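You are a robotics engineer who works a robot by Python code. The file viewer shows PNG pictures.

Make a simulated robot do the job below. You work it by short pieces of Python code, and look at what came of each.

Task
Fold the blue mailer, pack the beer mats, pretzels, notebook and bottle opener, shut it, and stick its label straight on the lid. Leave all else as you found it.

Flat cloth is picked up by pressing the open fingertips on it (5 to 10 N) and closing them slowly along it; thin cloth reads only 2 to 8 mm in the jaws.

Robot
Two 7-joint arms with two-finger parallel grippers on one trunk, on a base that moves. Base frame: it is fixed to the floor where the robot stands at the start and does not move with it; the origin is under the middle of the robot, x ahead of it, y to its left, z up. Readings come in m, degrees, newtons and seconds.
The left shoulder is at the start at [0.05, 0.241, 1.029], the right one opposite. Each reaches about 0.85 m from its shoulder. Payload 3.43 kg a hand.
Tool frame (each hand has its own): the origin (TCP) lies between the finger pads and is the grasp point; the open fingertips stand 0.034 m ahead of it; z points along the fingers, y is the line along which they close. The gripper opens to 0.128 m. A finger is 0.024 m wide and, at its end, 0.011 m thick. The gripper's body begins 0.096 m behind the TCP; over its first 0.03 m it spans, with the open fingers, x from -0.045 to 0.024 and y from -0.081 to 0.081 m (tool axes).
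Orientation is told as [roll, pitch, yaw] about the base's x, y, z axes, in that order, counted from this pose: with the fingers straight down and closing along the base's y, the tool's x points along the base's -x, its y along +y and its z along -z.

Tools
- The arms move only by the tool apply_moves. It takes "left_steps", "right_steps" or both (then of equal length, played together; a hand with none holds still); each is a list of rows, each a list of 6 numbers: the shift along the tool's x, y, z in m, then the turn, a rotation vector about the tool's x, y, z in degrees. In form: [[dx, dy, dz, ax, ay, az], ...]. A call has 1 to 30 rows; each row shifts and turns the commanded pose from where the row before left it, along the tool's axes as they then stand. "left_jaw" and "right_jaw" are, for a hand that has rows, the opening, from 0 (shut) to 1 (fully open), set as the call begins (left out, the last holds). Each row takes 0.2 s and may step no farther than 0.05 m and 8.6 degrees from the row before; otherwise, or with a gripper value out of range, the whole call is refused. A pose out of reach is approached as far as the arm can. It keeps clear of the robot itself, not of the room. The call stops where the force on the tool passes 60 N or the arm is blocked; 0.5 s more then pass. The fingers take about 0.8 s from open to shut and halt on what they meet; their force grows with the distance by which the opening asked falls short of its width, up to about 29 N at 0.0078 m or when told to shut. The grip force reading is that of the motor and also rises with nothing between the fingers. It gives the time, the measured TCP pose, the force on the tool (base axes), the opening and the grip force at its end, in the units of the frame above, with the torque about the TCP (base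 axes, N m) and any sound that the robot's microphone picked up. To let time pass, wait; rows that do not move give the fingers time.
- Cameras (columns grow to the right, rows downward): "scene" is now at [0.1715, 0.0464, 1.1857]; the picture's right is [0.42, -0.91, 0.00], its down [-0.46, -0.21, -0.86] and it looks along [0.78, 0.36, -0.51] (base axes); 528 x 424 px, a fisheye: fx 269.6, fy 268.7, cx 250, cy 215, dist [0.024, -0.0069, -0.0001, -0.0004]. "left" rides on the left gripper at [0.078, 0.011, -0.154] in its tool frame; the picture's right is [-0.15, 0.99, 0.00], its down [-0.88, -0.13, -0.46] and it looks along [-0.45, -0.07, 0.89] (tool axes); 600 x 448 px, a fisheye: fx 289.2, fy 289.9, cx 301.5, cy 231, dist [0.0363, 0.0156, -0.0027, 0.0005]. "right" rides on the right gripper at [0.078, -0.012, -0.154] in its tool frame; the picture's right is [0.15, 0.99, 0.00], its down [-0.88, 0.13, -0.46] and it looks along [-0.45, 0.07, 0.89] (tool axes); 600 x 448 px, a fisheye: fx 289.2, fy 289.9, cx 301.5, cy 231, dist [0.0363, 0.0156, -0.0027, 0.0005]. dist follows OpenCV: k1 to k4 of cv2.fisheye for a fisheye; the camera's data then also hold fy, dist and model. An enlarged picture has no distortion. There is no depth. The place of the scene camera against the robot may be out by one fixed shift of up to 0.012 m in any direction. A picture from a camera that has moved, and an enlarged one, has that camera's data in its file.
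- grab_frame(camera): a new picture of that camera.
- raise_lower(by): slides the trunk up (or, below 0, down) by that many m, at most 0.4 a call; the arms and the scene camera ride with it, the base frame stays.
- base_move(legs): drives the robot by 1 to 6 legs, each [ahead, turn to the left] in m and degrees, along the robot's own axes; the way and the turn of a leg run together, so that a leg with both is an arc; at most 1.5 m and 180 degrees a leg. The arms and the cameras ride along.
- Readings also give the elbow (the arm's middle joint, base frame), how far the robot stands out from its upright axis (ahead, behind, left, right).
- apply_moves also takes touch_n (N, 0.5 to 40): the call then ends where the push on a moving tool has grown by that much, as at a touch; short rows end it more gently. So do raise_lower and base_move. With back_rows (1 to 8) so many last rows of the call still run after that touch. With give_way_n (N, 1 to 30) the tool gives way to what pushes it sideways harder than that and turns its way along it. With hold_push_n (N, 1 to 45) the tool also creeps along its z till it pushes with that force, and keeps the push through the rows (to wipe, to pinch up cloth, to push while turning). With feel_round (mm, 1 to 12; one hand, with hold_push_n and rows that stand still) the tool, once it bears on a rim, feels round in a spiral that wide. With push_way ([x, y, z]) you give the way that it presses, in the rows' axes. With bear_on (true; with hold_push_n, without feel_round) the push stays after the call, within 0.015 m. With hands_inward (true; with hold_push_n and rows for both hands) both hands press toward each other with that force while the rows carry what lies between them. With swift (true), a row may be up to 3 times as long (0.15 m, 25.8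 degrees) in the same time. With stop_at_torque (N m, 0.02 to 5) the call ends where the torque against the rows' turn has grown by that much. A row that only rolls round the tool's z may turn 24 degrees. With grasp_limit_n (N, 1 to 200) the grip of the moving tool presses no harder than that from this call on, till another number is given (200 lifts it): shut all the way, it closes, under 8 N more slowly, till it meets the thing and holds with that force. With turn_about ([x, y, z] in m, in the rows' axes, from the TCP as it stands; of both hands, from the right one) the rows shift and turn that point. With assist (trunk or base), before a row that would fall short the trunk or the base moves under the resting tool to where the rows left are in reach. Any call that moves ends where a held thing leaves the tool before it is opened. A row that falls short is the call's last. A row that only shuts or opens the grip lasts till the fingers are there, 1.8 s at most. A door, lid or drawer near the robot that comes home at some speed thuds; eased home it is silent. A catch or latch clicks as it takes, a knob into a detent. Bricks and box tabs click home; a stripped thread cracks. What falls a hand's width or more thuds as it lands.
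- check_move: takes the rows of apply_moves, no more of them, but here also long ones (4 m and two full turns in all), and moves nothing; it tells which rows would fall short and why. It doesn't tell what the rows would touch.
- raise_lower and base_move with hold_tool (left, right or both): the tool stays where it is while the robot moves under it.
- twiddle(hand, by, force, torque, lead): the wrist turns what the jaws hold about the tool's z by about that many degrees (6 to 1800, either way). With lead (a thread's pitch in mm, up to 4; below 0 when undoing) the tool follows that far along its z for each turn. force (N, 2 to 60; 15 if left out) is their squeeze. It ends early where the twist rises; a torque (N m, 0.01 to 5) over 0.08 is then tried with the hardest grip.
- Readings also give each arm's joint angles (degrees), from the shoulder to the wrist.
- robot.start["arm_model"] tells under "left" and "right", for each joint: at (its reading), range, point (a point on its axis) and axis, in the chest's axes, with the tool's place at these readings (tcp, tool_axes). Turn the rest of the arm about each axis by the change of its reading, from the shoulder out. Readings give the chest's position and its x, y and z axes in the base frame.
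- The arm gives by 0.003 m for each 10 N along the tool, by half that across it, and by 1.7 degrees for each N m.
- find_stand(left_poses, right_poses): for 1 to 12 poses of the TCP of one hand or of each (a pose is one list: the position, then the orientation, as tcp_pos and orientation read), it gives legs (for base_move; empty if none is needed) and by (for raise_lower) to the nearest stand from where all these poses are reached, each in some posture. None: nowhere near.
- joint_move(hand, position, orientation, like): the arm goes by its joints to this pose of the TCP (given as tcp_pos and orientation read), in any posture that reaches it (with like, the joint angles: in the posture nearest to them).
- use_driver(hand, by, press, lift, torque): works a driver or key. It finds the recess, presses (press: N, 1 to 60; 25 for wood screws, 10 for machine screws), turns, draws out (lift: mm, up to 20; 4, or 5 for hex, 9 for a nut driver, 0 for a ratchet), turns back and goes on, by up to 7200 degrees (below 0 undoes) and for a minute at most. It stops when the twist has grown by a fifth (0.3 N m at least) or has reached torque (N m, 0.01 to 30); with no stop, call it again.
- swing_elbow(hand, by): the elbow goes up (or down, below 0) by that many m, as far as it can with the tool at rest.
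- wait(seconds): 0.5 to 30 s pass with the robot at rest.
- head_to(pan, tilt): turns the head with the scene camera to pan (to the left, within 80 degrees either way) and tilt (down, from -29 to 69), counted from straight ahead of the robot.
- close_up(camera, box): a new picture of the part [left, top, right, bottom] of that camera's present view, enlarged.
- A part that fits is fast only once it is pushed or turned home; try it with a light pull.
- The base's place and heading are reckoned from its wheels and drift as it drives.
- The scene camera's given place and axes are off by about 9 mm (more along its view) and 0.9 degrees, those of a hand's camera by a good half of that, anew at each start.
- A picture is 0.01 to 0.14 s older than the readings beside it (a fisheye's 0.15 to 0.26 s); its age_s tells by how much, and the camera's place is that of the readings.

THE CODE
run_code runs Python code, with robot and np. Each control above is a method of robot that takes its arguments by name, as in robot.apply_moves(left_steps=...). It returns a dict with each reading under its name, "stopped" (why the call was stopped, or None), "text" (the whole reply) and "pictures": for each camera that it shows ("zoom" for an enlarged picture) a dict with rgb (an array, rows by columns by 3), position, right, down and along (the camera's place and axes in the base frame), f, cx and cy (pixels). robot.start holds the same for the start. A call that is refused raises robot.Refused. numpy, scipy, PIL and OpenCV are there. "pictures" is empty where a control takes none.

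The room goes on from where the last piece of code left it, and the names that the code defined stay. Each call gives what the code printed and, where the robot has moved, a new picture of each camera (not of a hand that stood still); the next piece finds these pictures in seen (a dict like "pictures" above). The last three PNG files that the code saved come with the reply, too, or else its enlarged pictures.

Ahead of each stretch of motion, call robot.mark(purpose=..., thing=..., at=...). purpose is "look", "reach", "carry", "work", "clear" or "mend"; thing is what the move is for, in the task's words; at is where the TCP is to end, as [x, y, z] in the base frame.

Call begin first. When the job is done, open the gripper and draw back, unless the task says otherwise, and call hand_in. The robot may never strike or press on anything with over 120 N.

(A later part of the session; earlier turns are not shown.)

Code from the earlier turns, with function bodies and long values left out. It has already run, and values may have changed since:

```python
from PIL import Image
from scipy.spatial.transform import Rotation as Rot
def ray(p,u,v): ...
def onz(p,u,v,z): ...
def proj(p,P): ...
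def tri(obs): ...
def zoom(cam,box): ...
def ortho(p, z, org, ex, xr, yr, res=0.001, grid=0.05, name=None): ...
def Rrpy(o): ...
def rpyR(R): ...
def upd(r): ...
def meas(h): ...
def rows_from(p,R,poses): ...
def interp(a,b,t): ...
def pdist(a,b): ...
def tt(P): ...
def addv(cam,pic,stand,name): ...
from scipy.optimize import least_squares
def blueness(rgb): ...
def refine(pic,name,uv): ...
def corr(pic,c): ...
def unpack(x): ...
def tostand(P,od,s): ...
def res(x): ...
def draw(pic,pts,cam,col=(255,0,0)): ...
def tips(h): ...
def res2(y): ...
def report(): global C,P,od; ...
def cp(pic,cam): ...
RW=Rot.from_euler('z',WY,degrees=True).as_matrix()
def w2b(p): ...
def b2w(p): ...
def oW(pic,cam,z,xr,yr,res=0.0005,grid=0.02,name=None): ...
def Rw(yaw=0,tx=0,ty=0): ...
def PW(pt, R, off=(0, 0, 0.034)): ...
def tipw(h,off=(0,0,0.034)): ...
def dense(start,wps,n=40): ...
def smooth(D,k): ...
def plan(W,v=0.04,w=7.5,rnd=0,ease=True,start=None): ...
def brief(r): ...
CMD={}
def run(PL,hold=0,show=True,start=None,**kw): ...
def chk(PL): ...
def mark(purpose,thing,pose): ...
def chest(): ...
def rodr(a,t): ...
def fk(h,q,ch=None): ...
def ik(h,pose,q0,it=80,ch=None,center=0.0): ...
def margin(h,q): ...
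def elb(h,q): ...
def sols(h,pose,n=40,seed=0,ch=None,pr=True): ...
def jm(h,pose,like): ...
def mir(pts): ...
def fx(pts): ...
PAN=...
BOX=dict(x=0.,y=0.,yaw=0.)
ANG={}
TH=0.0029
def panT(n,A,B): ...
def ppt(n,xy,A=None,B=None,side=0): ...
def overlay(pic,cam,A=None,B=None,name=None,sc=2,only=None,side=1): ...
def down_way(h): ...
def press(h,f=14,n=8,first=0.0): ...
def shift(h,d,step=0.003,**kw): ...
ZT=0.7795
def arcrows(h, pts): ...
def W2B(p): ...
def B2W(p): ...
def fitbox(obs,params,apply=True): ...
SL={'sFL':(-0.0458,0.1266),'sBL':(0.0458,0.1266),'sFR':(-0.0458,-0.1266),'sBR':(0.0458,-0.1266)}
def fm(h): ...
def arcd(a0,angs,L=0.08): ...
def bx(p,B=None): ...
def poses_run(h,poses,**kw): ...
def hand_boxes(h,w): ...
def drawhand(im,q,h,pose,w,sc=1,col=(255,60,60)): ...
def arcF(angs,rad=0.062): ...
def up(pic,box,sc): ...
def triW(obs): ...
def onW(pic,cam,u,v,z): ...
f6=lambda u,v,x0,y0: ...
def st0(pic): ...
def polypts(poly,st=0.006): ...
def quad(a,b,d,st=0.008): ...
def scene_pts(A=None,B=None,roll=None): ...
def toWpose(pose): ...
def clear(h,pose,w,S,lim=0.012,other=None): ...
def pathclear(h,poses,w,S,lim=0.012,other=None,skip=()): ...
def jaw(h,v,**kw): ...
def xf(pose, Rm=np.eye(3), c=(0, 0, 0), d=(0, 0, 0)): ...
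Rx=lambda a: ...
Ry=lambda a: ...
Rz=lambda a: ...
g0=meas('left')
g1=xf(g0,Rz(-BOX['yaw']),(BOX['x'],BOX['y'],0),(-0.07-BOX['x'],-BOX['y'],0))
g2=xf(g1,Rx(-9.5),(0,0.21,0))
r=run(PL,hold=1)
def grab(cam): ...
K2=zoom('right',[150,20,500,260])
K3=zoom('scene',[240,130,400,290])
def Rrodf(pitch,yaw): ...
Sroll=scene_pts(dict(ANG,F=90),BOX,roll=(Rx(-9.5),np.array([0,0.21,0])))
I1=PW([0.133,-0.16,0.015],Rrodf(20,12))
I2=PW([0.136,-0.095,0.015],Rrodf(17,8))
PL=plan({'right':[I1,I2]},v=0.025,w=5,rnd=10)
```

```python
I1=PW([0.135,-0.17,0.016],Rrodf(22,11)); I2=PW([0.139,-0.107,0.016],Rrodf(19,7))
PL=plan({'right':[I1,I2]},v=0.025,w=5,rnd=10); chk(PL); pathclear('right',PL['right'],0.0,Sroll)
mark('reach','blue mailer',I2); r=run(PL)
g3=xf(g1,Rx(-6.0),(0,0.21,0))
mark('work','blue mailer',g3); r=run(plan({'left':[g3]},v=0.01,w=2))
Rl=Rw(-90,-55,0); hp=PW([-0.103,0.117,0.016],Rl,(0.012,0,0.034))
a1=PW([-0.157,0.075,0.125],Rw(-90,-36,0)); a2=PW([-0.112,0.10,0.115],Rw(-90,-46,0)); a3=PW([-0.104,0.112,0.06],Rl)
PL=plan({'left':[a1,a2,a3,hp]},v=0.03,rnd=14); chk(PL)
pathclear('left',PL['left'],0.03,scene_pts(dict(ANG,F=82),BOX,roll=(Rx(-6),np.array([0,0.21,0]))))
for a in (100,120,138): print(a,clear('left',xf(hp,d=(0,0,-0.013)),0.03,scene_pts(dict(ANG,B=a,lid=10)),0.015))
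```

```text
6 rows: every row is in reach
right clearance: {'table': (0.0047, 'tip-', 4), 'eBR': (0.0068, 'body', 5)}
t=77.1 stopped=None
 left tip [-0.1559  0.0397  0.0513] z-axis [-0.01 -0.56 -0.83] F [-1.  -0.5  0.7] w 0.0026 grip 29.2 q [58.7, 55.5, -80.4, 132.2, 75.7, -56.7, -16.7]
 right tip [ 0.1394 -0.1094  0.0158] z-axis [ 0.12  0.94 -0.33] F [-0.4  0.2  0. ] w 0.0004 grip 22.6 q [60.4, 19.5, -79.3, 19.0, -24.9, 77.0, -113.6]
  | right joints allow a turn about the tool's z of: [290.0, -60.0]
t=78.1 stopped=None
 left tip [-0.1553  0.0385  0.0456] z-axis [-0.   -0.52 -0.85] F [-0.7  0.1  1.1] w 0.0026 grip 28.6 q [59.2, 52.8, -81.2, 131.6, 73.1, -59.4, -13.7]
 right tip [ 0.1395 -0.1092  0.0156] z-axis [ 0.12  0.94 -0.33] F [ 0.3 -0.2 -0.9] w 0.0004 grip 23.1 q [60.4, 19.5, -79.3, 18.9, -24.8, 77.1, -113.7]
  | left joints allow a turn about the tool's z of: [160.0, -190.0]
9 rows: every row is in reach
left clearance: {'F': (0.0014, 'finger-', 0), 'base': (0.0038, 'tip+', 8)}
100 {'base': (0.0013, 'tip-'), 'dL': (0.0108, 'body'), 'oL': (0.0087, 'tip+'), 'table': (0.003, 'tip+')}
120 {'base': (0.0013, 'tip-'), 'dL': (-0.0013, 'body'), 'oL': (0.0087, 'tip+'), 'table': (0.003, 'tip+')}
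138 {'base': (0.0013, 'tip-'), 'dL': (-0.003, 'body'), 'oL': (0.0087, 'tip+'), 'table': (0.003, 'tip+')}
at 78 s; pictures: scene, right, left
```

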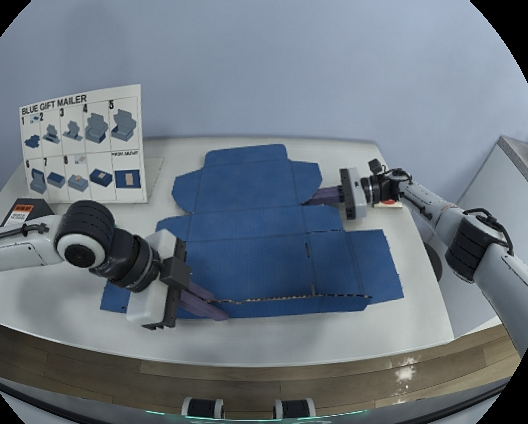

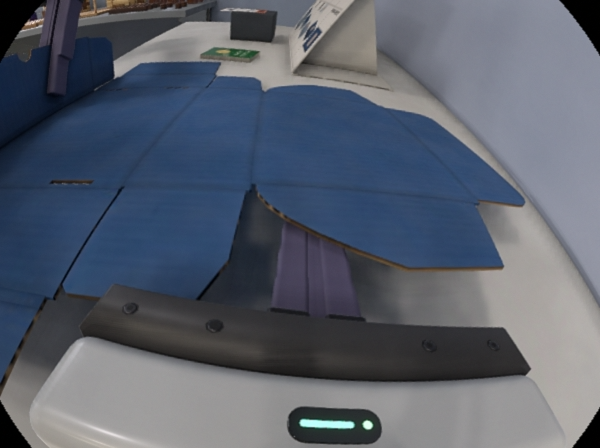

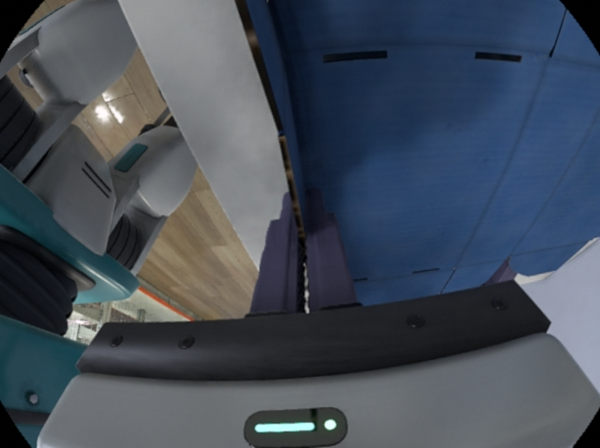

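```python
mark('reach','blue mailer',hp)
r=jaw('left',0.28)
a1=PW([-0.161,0.075,0.125],Rw(-90,-36,0))
PL=plan({'left':[a1,a2,a3,hp]},v=0.03,rnd=14); r=run(PL)
print(tipw('left',(0.012,0,0.034)))
```

```text
t=81.1 stopped=None
 left tip [-0.1027  0.11    0.0219] z-axis [-0.   -0.82 -0.57] F [0.2 1.1 0.5] w 0.0358 grip 0.1 q [42.5, 68.0, -73.5, 109.8, 123.7, -42.4, -81.7]
 right tip [ 0.1392 -0.109   0.0158] z-axis [ 0.12  0.94 -0.33] F [ 0.1  0.5 -0.7] w 0.0004 grip 23.0 q [60.3, 20.3, -79.3, 20.5, -24.9, 76.4, -113.2]
  | left joints allow a turn about the tool's z of: [90.0, -280.0]
[-0.1027  0.1168  0.0121]
at 81 s; pictures: scene, left
```

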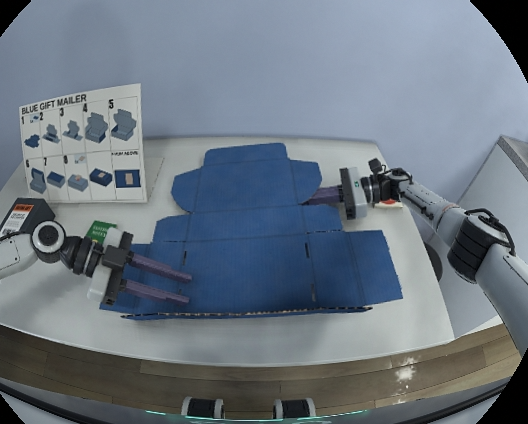

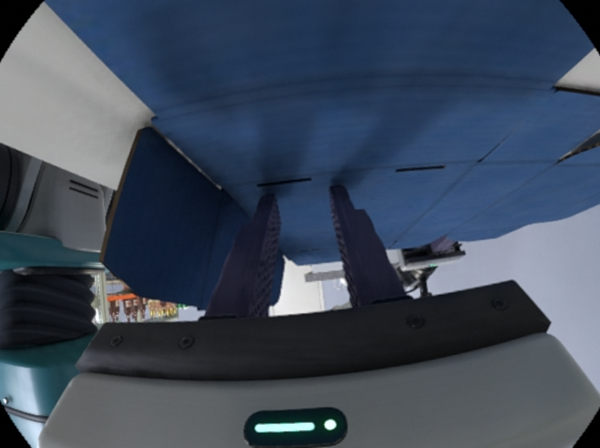

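```python
mark('work','blue mailer',xf(hp,d=(0,0,-0.013)))
r=press('left',17,8,0.008); print(tipw('left',(0.012,0,0.034)))
G1=zoom('scene',[90,190,250,350]);G2=zoom('scene',[255,190,415,350]);G3=zoom('left',[200,120,500,300])
Image.fromarray(np.hstack([G1['rgb'],G2['rgb']])).save('a.png'); Image.fromarray(G3['rgb']).save('b.png')
```

```text
t=83.0 stopped=None
 left tip [-0.1015  0.1082  0.0145] z-axis [ 0.   -0.83 -0.56] F [-0.5  0.8 16.6] w 0.0358 grip 0.0 q [40.7, 67.0, -72.9, 108.1, 124.9, -42.0, -84.6]
 right tip [ 0.138  -0.1096  0.0144] z-axis [ 0.12  0.94 -0.33] F [-1.3  0.6 -4. ] w 0.0004 grip 22.9 q [60.2, 20.3, -79.3, 20.5, -24.8, 76.3, -113.5]
  | left joints allow a turn about the tool's z of: [90.0, -280.0]
[-0.1015  0.1149  0.0046]
at 83 s; pictures: scene, left, a.png, b.png
```

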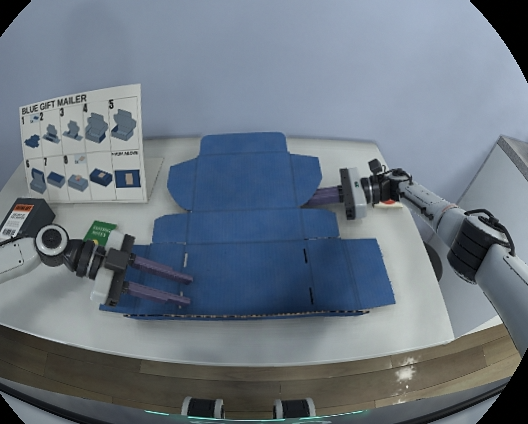

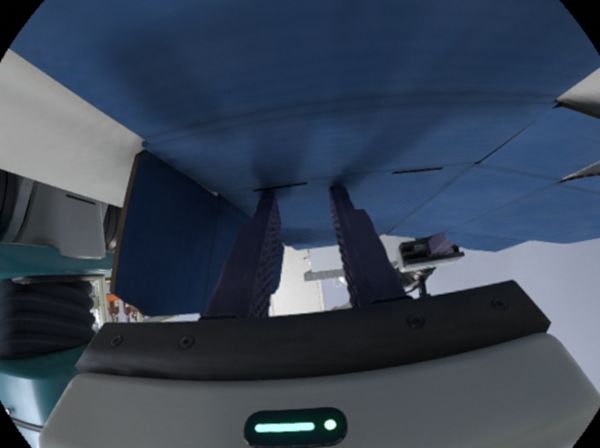

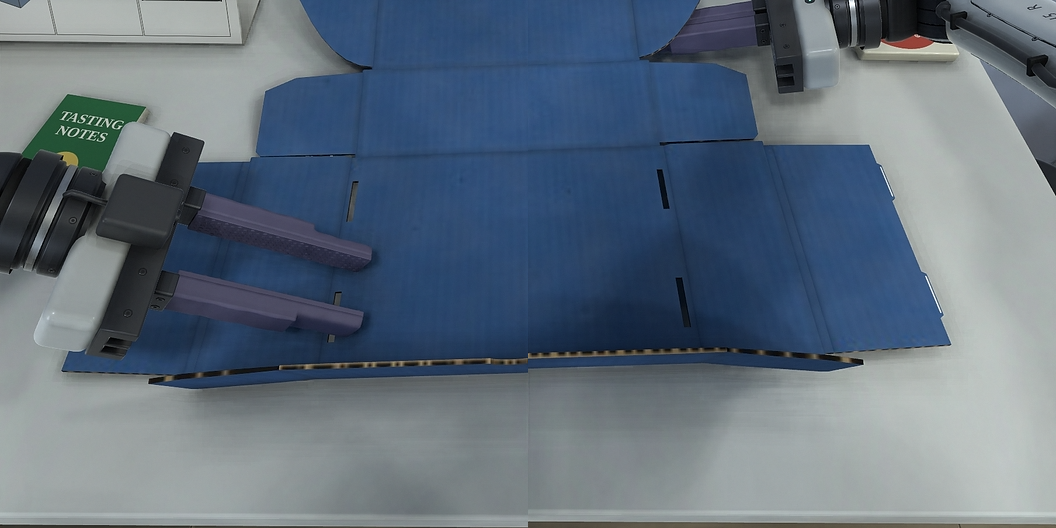

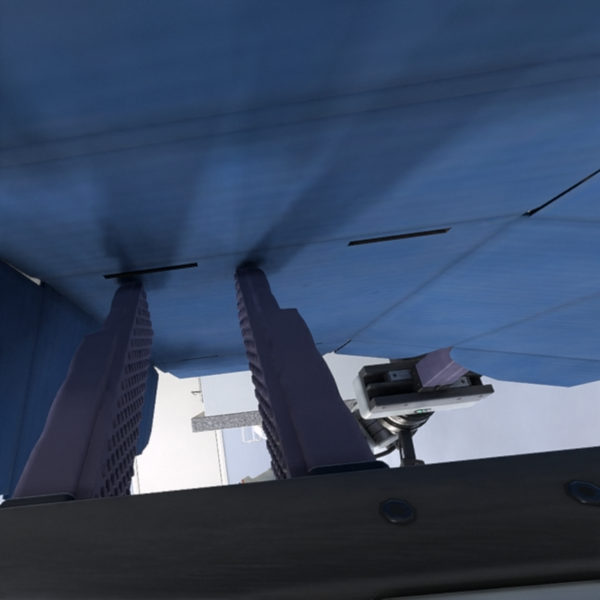

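```python
BOX.update(roll=0.,pitch=0.,z=0.)
def panT(n,A,B):
    par,pt,ax,_=PAN[n]
    if par is None: return Rz(B['yaw'])@Rx(B.get('roll',0))@Ry(B.get('pitch',0)),np.array([B['x'],B['y'],TH/2+B.get('z',0)])
    R,t=panT(par,A,B); Ri=rodr(np.array([ax[0],ax[1],0.]),np.radians(A.get(n,0))); c=np.array([pt[0],pt[1],0.])
    return R@Ri,t+R@(c-Ri@c)
def fitbox(obs,params,apply=True):
    def setp(x):
        A=dict(ANG);B=dict(BOX)
        for k,v in zip(params,x): (B if k in B else A)[k]=float(v)
        return A,B
    def f(x):
        A,B=setp(x); out=[]
        for o in obs:
            pic,cam,n,xy,uv=o[:5]; side=o[5] if len(o)>5 else 1
            out+=list(proj(cp(pic,cam),W2B(ppt(n,xy,A,B,side)))-uv)
        return np.array(out)
    x0=[BOX[k] if k in BOX else ANG.get(k,0) for k in params]
    s=least_squares(f,x0,x_scale=[0.001 if k in('x','y','z') else 1 for k in params]); A,B=setp(s.x)
    print({k:round(float(v),4) for k,v in zip(params,s.x)},'res',np.round(s.fun,1))
    if apply: ANG.update(A);BOX.update(B)
G4=zoom('scene',[160,110,330,280])
obs=[(G1,'scene','base',SL['sBL'],refine(G1,'s',(353,200))),(G2,'scene','base',SL['sBR'],refine(G2,'s',(663-528,189))),(G2,'scene','base',SL['sFR'],refine(G2,'s',(683-528,302))),
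(G3,'left','base',SL['sBL'],(399,237)),(G3,'left','base',SL['sFL'],(151,270)),(G1,'scene','eBL',(0.1487,0.212),refine(G1,'e',(265,91))),(G2,'scene','eBR',(0.1487,-0.212),refine(G2,'e',(746-528,73))),
(G1,'scene','F',(-0.1662,0.1305),(279,368),0),(G2,'scene','F',(-0.1662,-0.1305),(728-528,350),0),(G2,'scene','iR',(-0.0803,-0.2993),(950-528,344)),(G2,'scene','iR',(0.0803,-0.2993),(869-528,145))]
ANG['B']=10
fitbox(obs,['x','y','z','yaw','roll','pitch','B','F','oR'])
a=overlay(G4,'scene',name='a.png')
```

```text
{'x': -0.0683, 'y': 0.001, 'z': 0.0059, 'yaw': 0.8623, 'roll': -2.5255, 'pitch': -0.7075, 'B': 13.7909, 'F': 77.8999, 'oR': -0.1001} res [-0.1  1.   0.1  1.1  0.1  0.1  1.1  0.7  0.9 -0.2 -1.3  1.7  1.1  0.2  0.2  0.6  0.1 -0.6  0.4  0.4 -0.5 -0.3]
at 83 s; pictures: a.png
```

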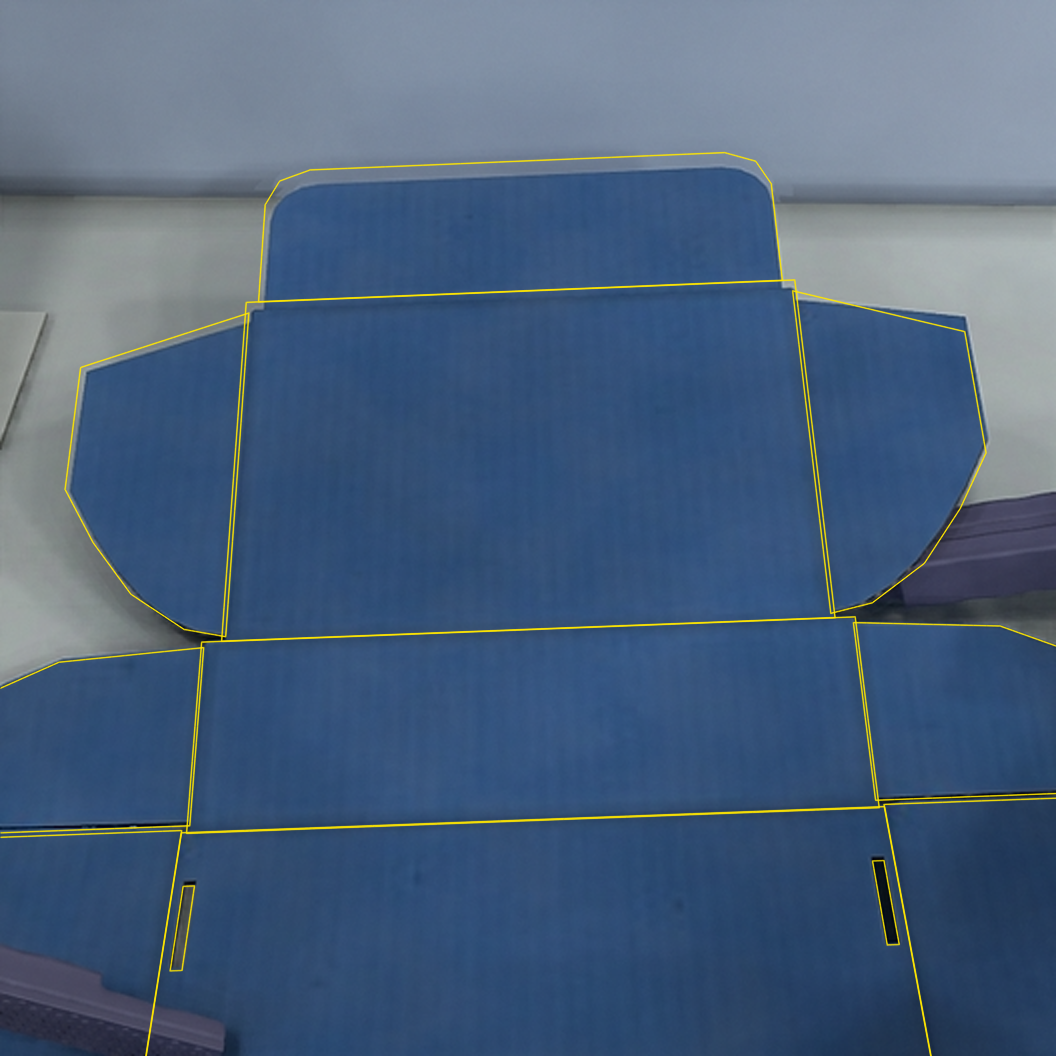

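```python
def rodpose(th,r,pitch,yaw,y=-0.107,zc=0.0015,xc=0.020):
    t=np.radians(th); u=np.array([np.cos(t),0,np.sin(t)]); n=np.array([-np.sin(t),0,np.cos(t)])
    off=0.0015+0.012*abs(np.cos(t))*np.cos(np.radians(pitch))+0.011*abs(np.sin(t))
    return PW(np.array([xc,y,zc])+r*u-off*n,Rrodf(pitch,yaw))
tab=[(16,0.118,19,7,0.010),(28,0.116,17,5,0.010),(42,0.114,14,2,0.010),(56,0.11,12,-1,0.009),(70,0.106,12,-3,0.007),(84,0.104,13,-4,0.004),(98,0.106,14,-4,0.002),(112,0.104,16,-4,0.0015),(124,0.10,17,-3,0.0015),(132,0.098,18,-3,0.0015),(137,0.097,18,-3,0.0015)]
wps=[rodpose(th,r_,p_,y_,zc=zc) for th,r_,p_,y_,zc in tab]
PL=plan({'right':wps},v=0.018,w=4); chk(PL)
Bf=dict(BOX,roll=0,pitch=0,z=0)
for (th,*_),w_ in zip(tab,wps): print(th,clear('right',w_,0,scene_pts(dict(ANG,B=th),Bf if th>80 else BOX),0.008))
```

```text
14 rows: every row is in reach
16 {'lid': (-0.0004, 'tip-'), 'dR': (-0.009, 'finger+')}
28 {'lid': (0.0008, 'tip-'), 'dR': (-0.0097, 'finger-')}
42 {'lid': (0.0018, 'tip-'), 'dR': (-0.0073, 'finger-')}
56 {'lid': (0.0032, 'tip-'), 'dR': (-0.0042, 'finger-')}
70 {'lid': (0.0035, 'tip-'), 'dR': (-0.0025, 'finger-')}
84 {'lid': (0.0, 'tip-'), 'dR': (-0.0043, 'finger-')}
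98 {'lid': (0.0009, 'tip-'), 'dR': (-0.0015, 'finger-')}
112 {'lid': (0.001, 'tip-'), 'dR': (0.0004, 'finger-')}
124 {'lid': (0.0013, 'tip-'), 'dR': (0.0021, 'finger-')}
132 {'lid': (0.0014, 'tip-'), 'dR': (0.0024, 'tip-')}
137 {'lid': (0.0014, 'tip-'), 'dR': (0.0025, 'tip-')}
at 83 s; pictures: scene
```

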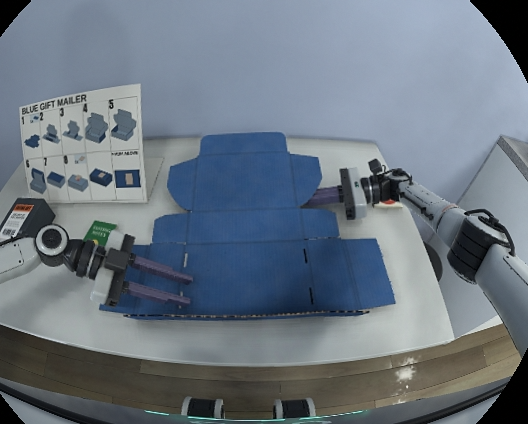

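```python
mark('work','blue mailer',wps[8])
r=press('left',27,4)
st={'right':I2}
PL=plan({'right':wps[:9]},v=0.018,w=4,start=st); r=run(PL,start=st,hold=1); fm('right')
G1=zoom('scene',[90,130,410,400]); G2=grab('left')
```

```text
t=84.2 stopped=None
 left tip [-0.1006  0.1088  0.0147] z-axis [ 0.01 -0.84 -0.55] F [ 0.   0.8 27.5] w 0.0358 grip 0.3 q [40.1, 66.5, -72.4, 107.2, 125.9, -42.3, -85.8]
 right tip [ 0.1376 -0.1098  0.0146] z-axis [ 0.12  0.94 -0.33] F [ 0.8 -0.5 -4.7] w 0.0004 grip 23.0 q [60.2, 20.2, -79.3, 20.4, -24.8, 76.3, -113.5]
  | left joints allow a turn about the tool's z of: [90.0, -280.0]
t=87.4 stopped=None
 left tip [-0.1017  0.1065  0.0125] z-axis [ 0.   -0.84 -0.55] F [ 0.2 -0.9 26.1] w 0.0358 grip 0.1 q [40.0, 66.5, -72.3, 107.3, 126.0, -42.2, -85.8]
 right tip [-0.0225 -0.1067  0.0927] z-axis [-0.05  0.96 -0.29] F [0.6 0.6 2.5] w 0.0004 grip 23.1 q [58.2, 55.2, -83.1, 84.9, -24.4, 58.6, -104.5]
  | right joints allow a turn about the tool's z of: [310.0, -80.0]
right F [0.6474 0.5576 2.5   ] M [ 0.0563  0.0207 -0.05  ]
at 87 s; pictures: scene, right, 128_zoom.png
```

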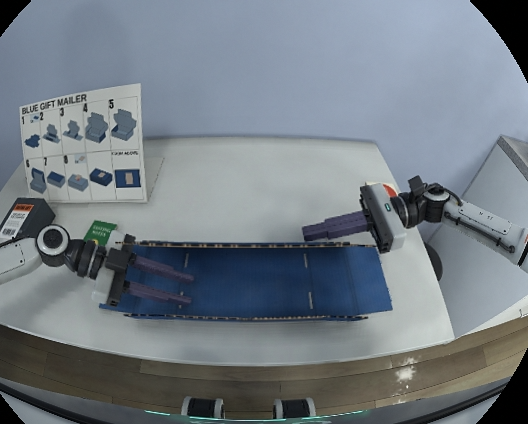

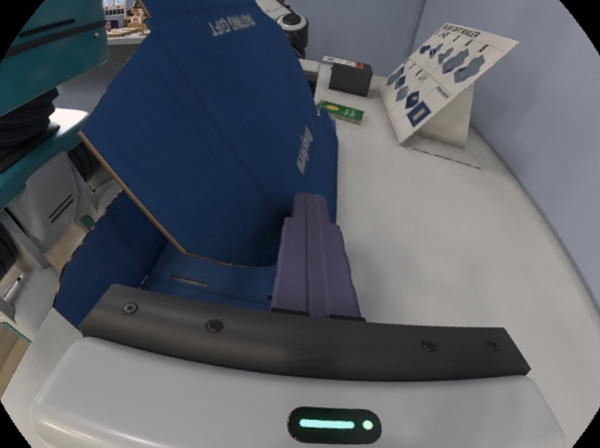

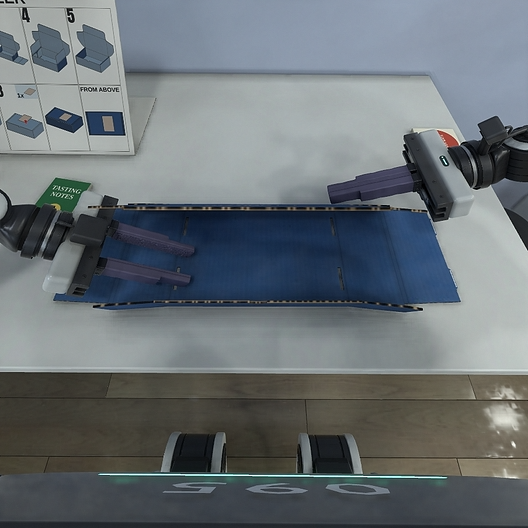

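```python
BOX.update(roll=0.,pitch=0.,z=0.); ANG.update(B=122,oR=0)
obs=[(G1,'scene','base',SL['sBR'],(334,226)),(G1,'scene','base',SL['sFR'],(341,279)),(G1,'scene','iR',(-0.0803,-0.2993),(461,301)),(G1,'scene','iL',(-0.0803,0.2993),(53,301)),(seen['right'],'right','base',SL['sFR'],(189,281)),(seen['right'],'right','dR',(0.2414,-0.1935),(186,252),0),(seen['right'],'right','dR',(0.304,-0.1935),(81,134),0)]
fitbox(obs,['x','y','yaw','B','dR'])
a=overlay(seen['right'],'right',name='a.png',side=0); a=overlay(G1,'scene',name='b.png')
print(bx([0.0865,-0.107,0]))
```

```text
{'x': -0.0698, 'y': -0.0013, 'yaw': -0.1019, 'B': 125.1825, 'dR': -0.0768} res [-1.2  0.4  0.3 -0.8 -0.1 -0.2  1.8  0.6  0.8 -1.5  0.1  0.4 -0.7 -0.6]
[ 0.0165 -0.1085  0.    ]
at 87 s; pictures: a.png, b.png
```

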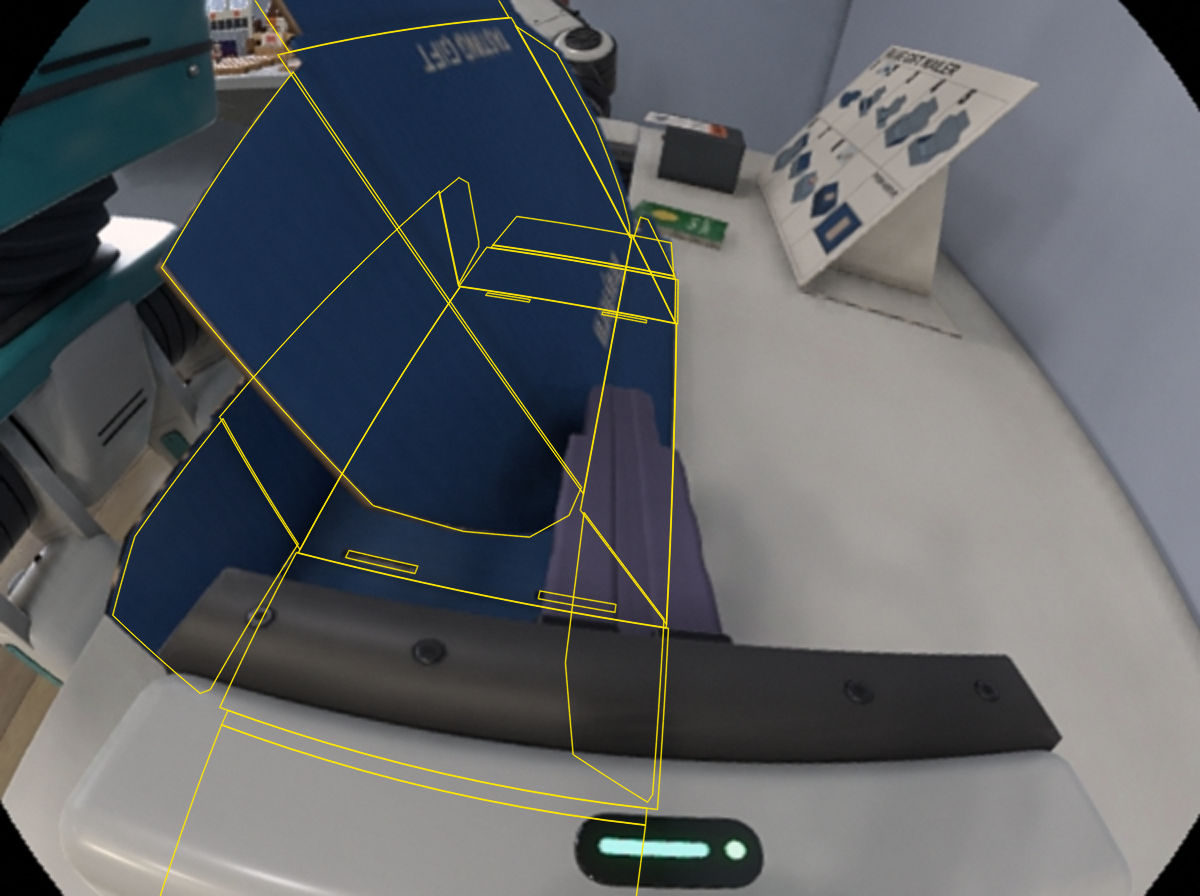

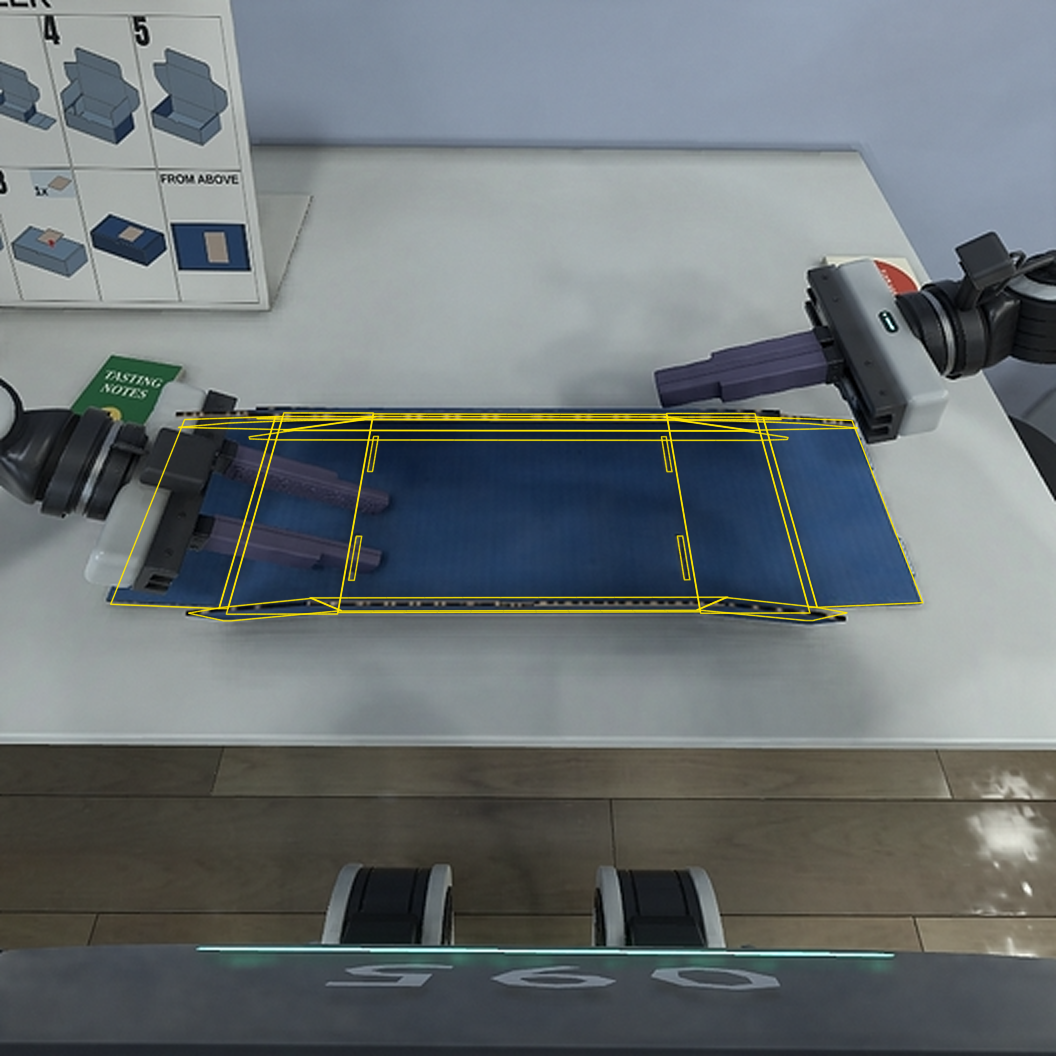

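```python
wps=[rodpose(th,r_,p_,y_,xc=0.0165) for th,r_,p_,y_ in[(130,0.098,18,-3),(136,0.096,18,-3),(140,0.095,18,-3)]]
mark('work','blue mailer',wps[-1])
st={'right':CMD['right']}; r=run(plan({'right':wps},v=0.01,w=4,start=st),start=st,hold=2); fm('right')
K1=grab('right'); K2=grab('scene')
wps=[rodpose(th,r_,p_,y_,xc=0.0165) for th,r_,p_,y_ in[(124,0.10,18,-3),(105,0.105,18,-3),(85,0.105,18,-2),(70,0.105,20,0),(60,0.105,22,2)]]
mark('clear','blue mailer',wps[-1])
st={'right':CMD['right']}; r=run(plan({'right':wps},v=0.018,w=4,start=st),start=st,hold=1); fm('right')
Image.fromarray(np.hstack([K1['rgb'][:424],K2['rgb']])).save('a.png')
```

```text
t=88.7 stopped=None
 left tip [-0.1018  0.1065  0.0125] z-axis [ 0.   -0.84 -0.55] F [-0.3  0.3 25.6] w 0.0358 grip 0.1 q [40.0, 66.5, -72.3, 107.3, 126.0, -42.3, -85.8]
 right tip [-0.0441 -0.1064  0.0765] z-axis [-0.04  0.95 -0.31] F [2.9 0.9 3.2] w 0.0004 grip 22.9 q [55.4, 57.5, -83.4, 89.0, -25.4, 55.4, -106.1]
  | right joints allow a turn about the tool's z of: [310.0, -80.0]
right F [2.8503 0.9411 3.2   ] M [ 0.1205 -0.009  -0.04  ]
t=91.7 stopped=None
 left tip [-0.1018  0.1065  0.0125] z-axis [ 0.   -0.84 -0.55] F [ 0.3  0.  26.3] w 0.0358 grip 0.0 q [39.8, 66.2, -72.3, 106.9, 126.1, -42.2, -86.2]
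 right tip [ 0.0822 -0.1071  0.0835] z-axis [ 0.03  0.93 -0.37] F [ 1.6 -0.2  0. ] w 0.0004 grip 22.9 q [64.5, 41.2, -83.2, 61.5, -28.2, 63.3, -100.0]
  | right joints allow a turn about the tool's z of: [300.0, -80.0]
right F [ 1.5555 -0.1741  0.    ] M [-0.0019  0.0632  0.03  ]
at 92 s; pictures: scene, right, a.png
```

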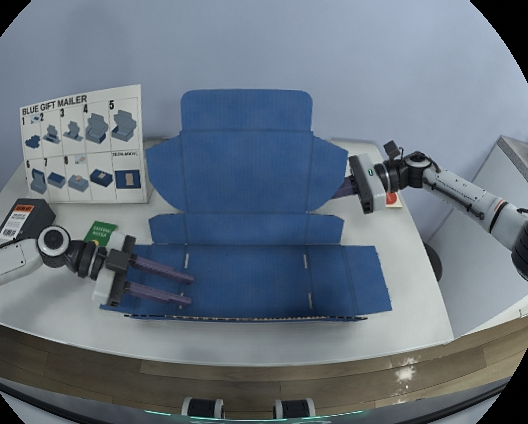

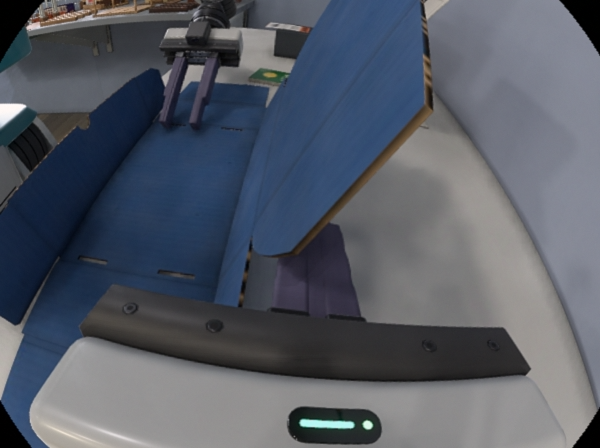

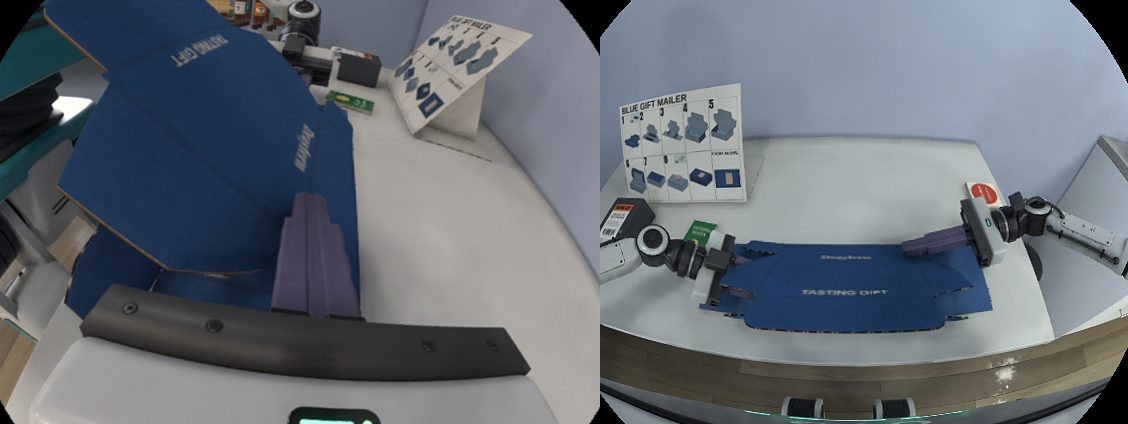

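```python
G1=zoom('scene',[130,80,370,320]); Image.fromarray(G1['rgb']).save('b.png')
ANG.update(B=65,lid=0,dR=0)
sc_=seen['scene']; rt=seen['right']
obs=[(rt,'right','dR',(0.2414,-0.1935),(297,251),0),(rt,'right','dR',(0.304,-0.1935),(428,109),0),(rt,'right','base',SL['sFR'],(93,260)),(rt,'right','base',SL['sBR'],(177,274))]
fitbox(obs,['x','y','B','dR'],apply=True)
a=overlay(rt,'right',name='a.png',side=0); a=overlay(G1,'scene',name='b.png')
```

```text
{'x': -0.0712, 'y': -0.0012, 'B': 69.0341, 'dR': -0.1964} res [-0.4  1.1  3.3 -4.1 -3.9 -1.4 -3.8 -1.1]
at 92 s; pictures: a.png, b.png
```

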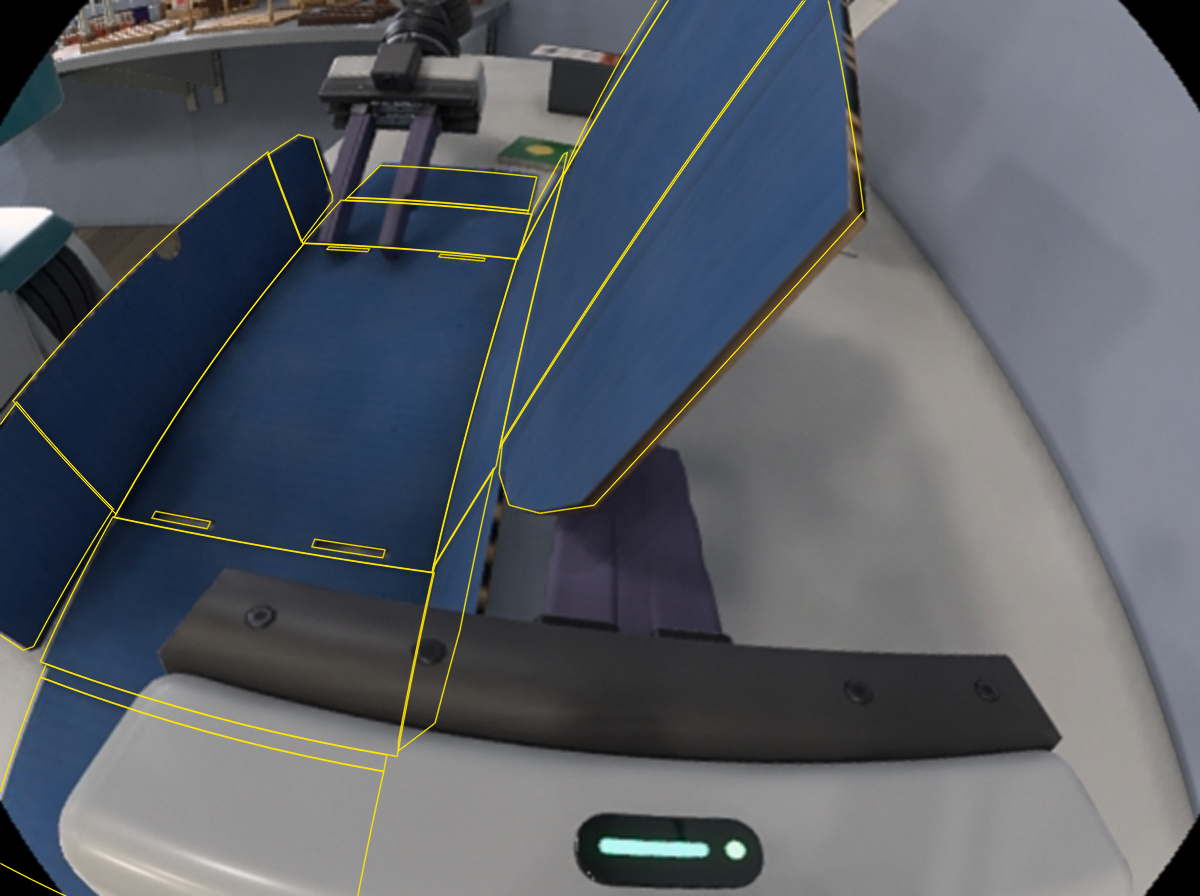

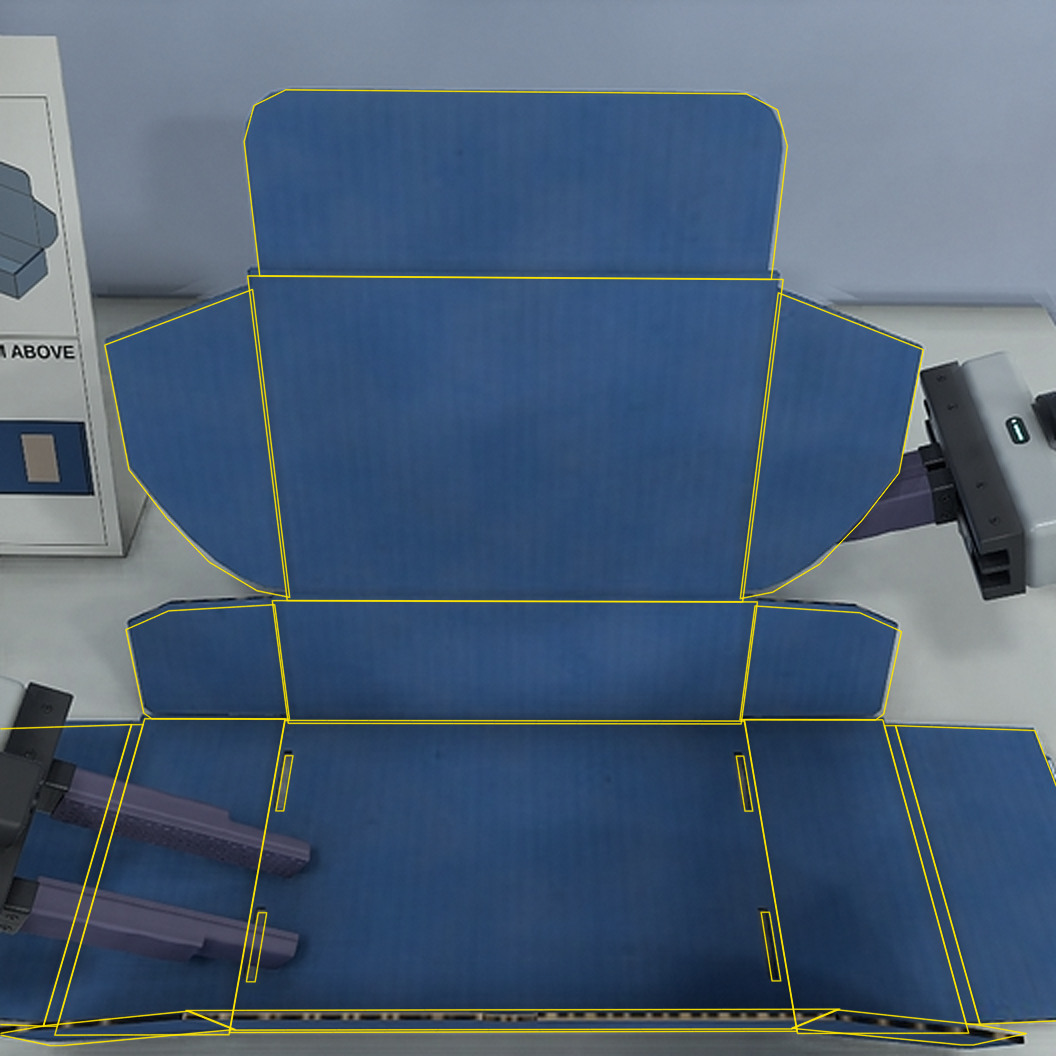

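```python
BOX.update(x=-0.0698,y=-0.0013,yaw=-0.1); ANG.update(B=69.5,F=78,dR=0,eBR=-3,eBL=-3)
def touchpose(n,xy,R,A,w=0.0,side=-1,gap=0.0,B=None):
    # closed-finger tip touching panel n on its outer (side=-1) face, near flat point xy
    Rp,t=panT(n,A,B or BOX); c=Rp@np.array([xy[0],xy[1],0])+t; nn=Rp[:,2]*side; Rl=RW.T@R
    sup=max(-(Rl@np.array([i*0.012,j*(0.011+w/2),0]))@nn for i in(-1,1) for j in(-1,1))
    return PW(c+nn*(TH/2+sup+gap),R)
def earpath(h,n,tab,A0,u=0.036,rho=0.058):
    sx=1 if n[1]=='B' else -1; sy=1 if n[2]=='L' else -1; out=[];As=[]
    for ph,pitch,yaw,gap in tab:
        A=dict(A0); A[n]=ph; R=Rrodf(pitch,yaw) if h=='right' else RrodL(pitch,yaw)
        out.append(touchpose(n,(sx*(0.0865+u),sy*(0.1295+rho)),R,A,gap=gap)); As.append(A)
    return out,As
tabB=[(-3,32,0,0.010),(10,36,0,0),(35,40,4,0),(60,43,10,0),(85,45,17,0),(110,46,24,0),(130,47,28,0),(148,48,30,0),(160,48,30,0)]
wB,AB=earpath('right','eBR',tabB,ANG)
for t,w_,A in zip(tabB,wB,AB): print(t,np.round(toWpose(w_)[0]+toWpose(w_)[1][:,2]*0.034,3),clear('right',w_,0,scene_pts(A),0.01,other=('left',meas('left'),0.036)))
pre=PW([0.075,-0.17,0.05],Rrodf(27,1))
PL=plan({'right':[pre]+wB},v=0.02,w=6); chk(PL)
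A1=dict(ANG,eBR=92)
tabF=[(-5,50,0,0.012),(10,50,0,0),(35,50,0,0),(60,50,0,0),(85,50,0,0),(110,50,0,0),(130,50,0,0),(148,50,0,0),(160,50,0,0)]
wF,AF=earpath('right','eFR',tabF,A1)
for t,w_,A in zip(tabF,wF,AF): print(t,np.round(toWpose(w_)[0]+toWpose(w_)[1][:,2]*0.034,3),clear('right',w_,0,scene_pts(A),0.01,other=('left',meas('left'),0.036)))
chk(plan({'right':[wB[-1]]+wF},v=0.04,w=8))
```

```text
(-3, 32, 0, 0.01) [ 0.055 -0.188  0.025] {'eBR': (-0.0034, 'finger-')}
(10, 36, 0, 0) [ 0.034 -0.191  0.033] {'eBR': (-0.0017, 'finger-')}
(35, 40, 4, 0) [ 0.011 -0.188  0.042] {'eBR': (0.0009, 'tip-')}
(60, 43, 10, 0) [-0.011 -0.174  0.05 ] {'eBR': (0.0011, 'tip-')}
(85, 45, 17, 0) [-0.024 -0.15   0.055] {'eBR': (0.0022, 'tip-')}
(110, 46, 24, 0) [-0.025 -0.12   0.055] {'eBR': (0.001, 'tip-')}
(130, 47, 28, 0) [-0.018 -0.101  0.053] {'eBR': (0.0015, 'tip+')}
(148, 48, 30, 0) [-0.009 -0.088  0.049] {'eBR': (0.0016, 'tip+')}
(160, 48, 30, 0) [ 0.    -0.08   0.046] {'eBR': (0.0019, 'tip+')}
16 rows: every row is in reach
(-5, 50, 0, 0.012) [-0.193 -0.186  0.03 ] {'eFR': (-0.0018, 'finger+')}
(10, 50, 0, 0) [-0.169 -0.19   0.036] {'eFR': (-0.004, 'finger+')}
(35, 50, 0, 0) [-0.145 -0.188  0.041] {'eFR': (0.0003, 'tip+')}
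(60, 50, 0, 0) [-0.123 -0.173  0.045] {'eFR': (0.0002, 'tip+')}
(85, 50, 0, 0) [-0.109 -0.147  0.048] {'eFR': (0.0005, 'tip+')}
(110, 50, 0, 0) [-0.106 -0.123  0.049] {'eFR': (0.0011, 'tip-')}
(130, 50, 0, 0) [-0.111 -0.104  0.048] {'eFR': (0.0016, 'tip-')}
(148, 50, 0, 0) [-0.122 -0.089  0.046] {'eFR': (0.0015, 'tip-')}
(160, 50, 0, 0) [-0.132 -0.081  0.043] {'eFR': (0.0009, 'tip-')}
16 rows: every row is in reach
at 92 s; pictures: scene
```

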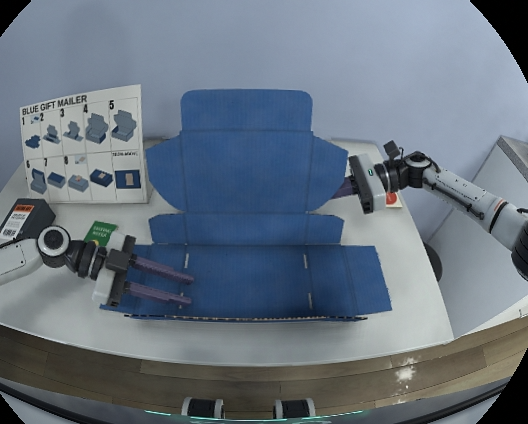

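```python
tabB[0]=(-3,32,0,0.02); wB,AB=earpath('right','eBR',tabB,ANG)
pre=PW([0.080,-0.165,0.05],Rrodf(27,1))
PL=plan({'right':[pre]+wB},v=0.02,w=6); pathclear('right',PL['right'][:5],0,scene_pts())
mark('work','blue mailer',wB[-1])
r=run(PL,hold=2); fm('right'); K1=grab('right'); K2=zoom('scene',[230,180,400,350])
back,_=earpath('right','eBR',[(140,48,28,0),(115,48,22,0),(92,48,15,0),(75,48,8,0.002)],ANG)
st={'right':CMD['right']}; mark('clear','blue mailer',back[-1]); r=run(plan({'right':back},v=0.02,w=6,start=st),start=st,hold=1)
K3=zoom('scene',[230,180,400,350]); Image.fromarray(np.hstack([K2['rgb'],K3['rgb']])).save('a.png')
```

```text
right clearance: {'dR': (0.0013, 'finger-', 0), 'eBR': (0.0091, 'finger-', 4)}
t=95.6 stopped=None
 left tip [-0.1018  0.1066  0.0126] z-axis [ 0.   -0.84 -0.55] F [-0.6 -0.2 25.9] w 0.0358 grip 0.1 q [40.0, 66.5, -72.3, 107.3, 126.0, -42.3, -85.8]
 right tip [ 0.0012 -0.0804  0.0497] z-axis [ 0.34  0.58 -0.75] F [-0.8  0.   0. ] w 0.0004 grip 22.3 q [85.3, 52.5, -110.5, 116.3, -112.6, 28.5, 12.2]
  | right joints allow a turn about the tool's z of: [170.0, -250.0]
right F [-0.7605  0.0401  0.    ] M [ 0.0479 -0.0144  0.    ]
t=97.3 stopped=None
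 left tip [-0.1018  0.1067  0.0126] z-axis [ 0.   -0.84 -0.55] F [-0.9 -0.1 25.7] w 0.0358 grip 0.1 q [40.0, 66.5, -72.3, 107.3, 126.0, -42.3, -85.8]
 right tip [-0.0175 -0.1608  0.0543] z-axis [ 0.1   0.66 -0.75] F [-0.2 -0.5 -0.5] w 0.0004 grip 22.7 q [83.0, 62.5, -104.6, 103.8, -59.9, 43.0, -61.6]
  | right joints allow a turn about the tool's z of: [260.0, -110.0]
at 97 s; pictures: scene, right, a.png
```

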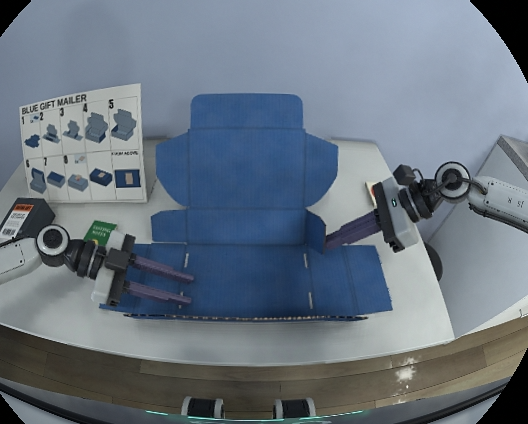

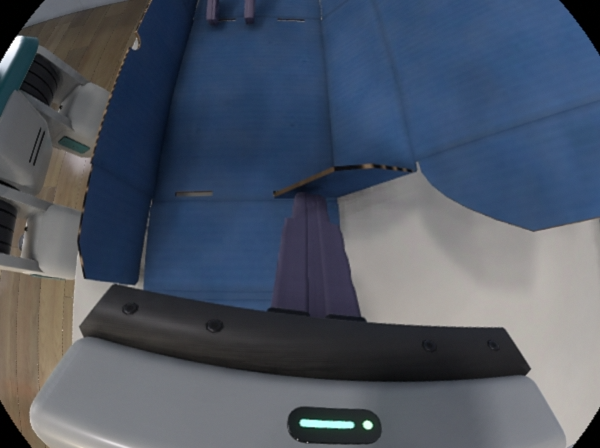

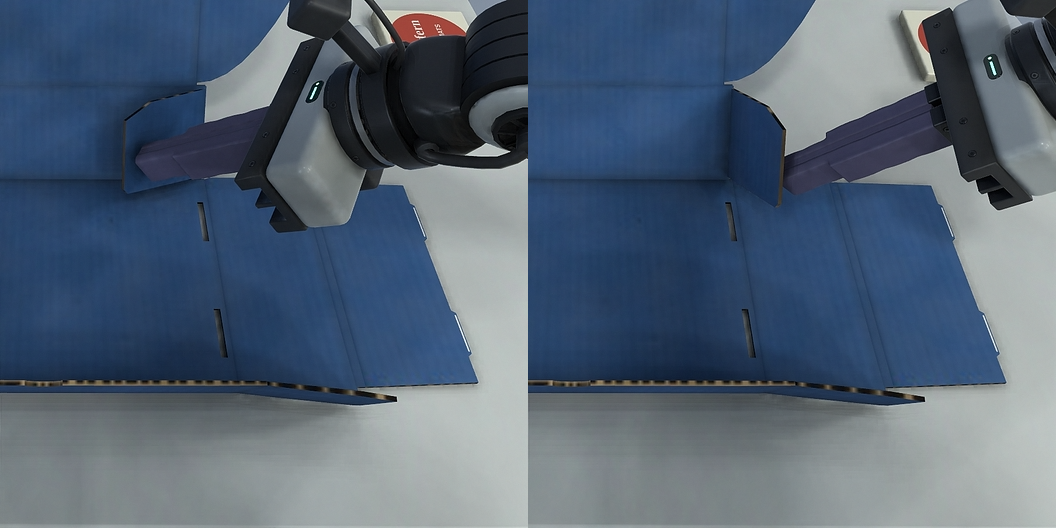

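```python
A_save=dict(ANG)
ANG.update(B=55,eBR=140)
fitbox([(K2,'scene','eBR',(0.1487,-0.212),(124,121),0),(K2,'scene','eBR',(0.0935,-0.212),(123,188),0),(K2,'scene','B',(0.167,-0.1305),(205,86),0),(K2,'scene','base',SL['sFR'],(222,333))],['B','eBR'])
ANG.update(B=58,eBR=72); rt=seen['right']
fitbox([(K3,'scene','eBR',(0.1487,-0.212),(784-528,131),0),(K3,'scene','eBR',(0.0935,-0.212),(780-528,203),0),(K3,'scene','B',(0.167,-0.1305),(733-528,85),0),(rt,'right','eBR',(0.1487,-0.212),(335,168),0),(rt,'right','eBR',(0.0935,-0.212),(275,193),0),(rt,'right','dR',(0.2414,-0.1935),(533,231),0)],['B','eBR'])
print(clear('right',meas('right'),0,scene_pts(),0.02))
Image.fromarray(K1['rgb']).save('a.png')
```

```text
{'B': 52.3572, 'eBR': 148.3677} res [ 0.4 -0.9 -0.4  0.7  1.   0.1 -0.2 -0.9]
{'B': 50.4757, 'eBR': 75.1159} res [ 1.2 -2.6  0.9 -0.8  0.4  0.5 -1.  -1.2 -2.9  0.3  0.9  0.5]
{'eBR': (0.0, 'tip-')}
at 97 s; pictures: a.png
```

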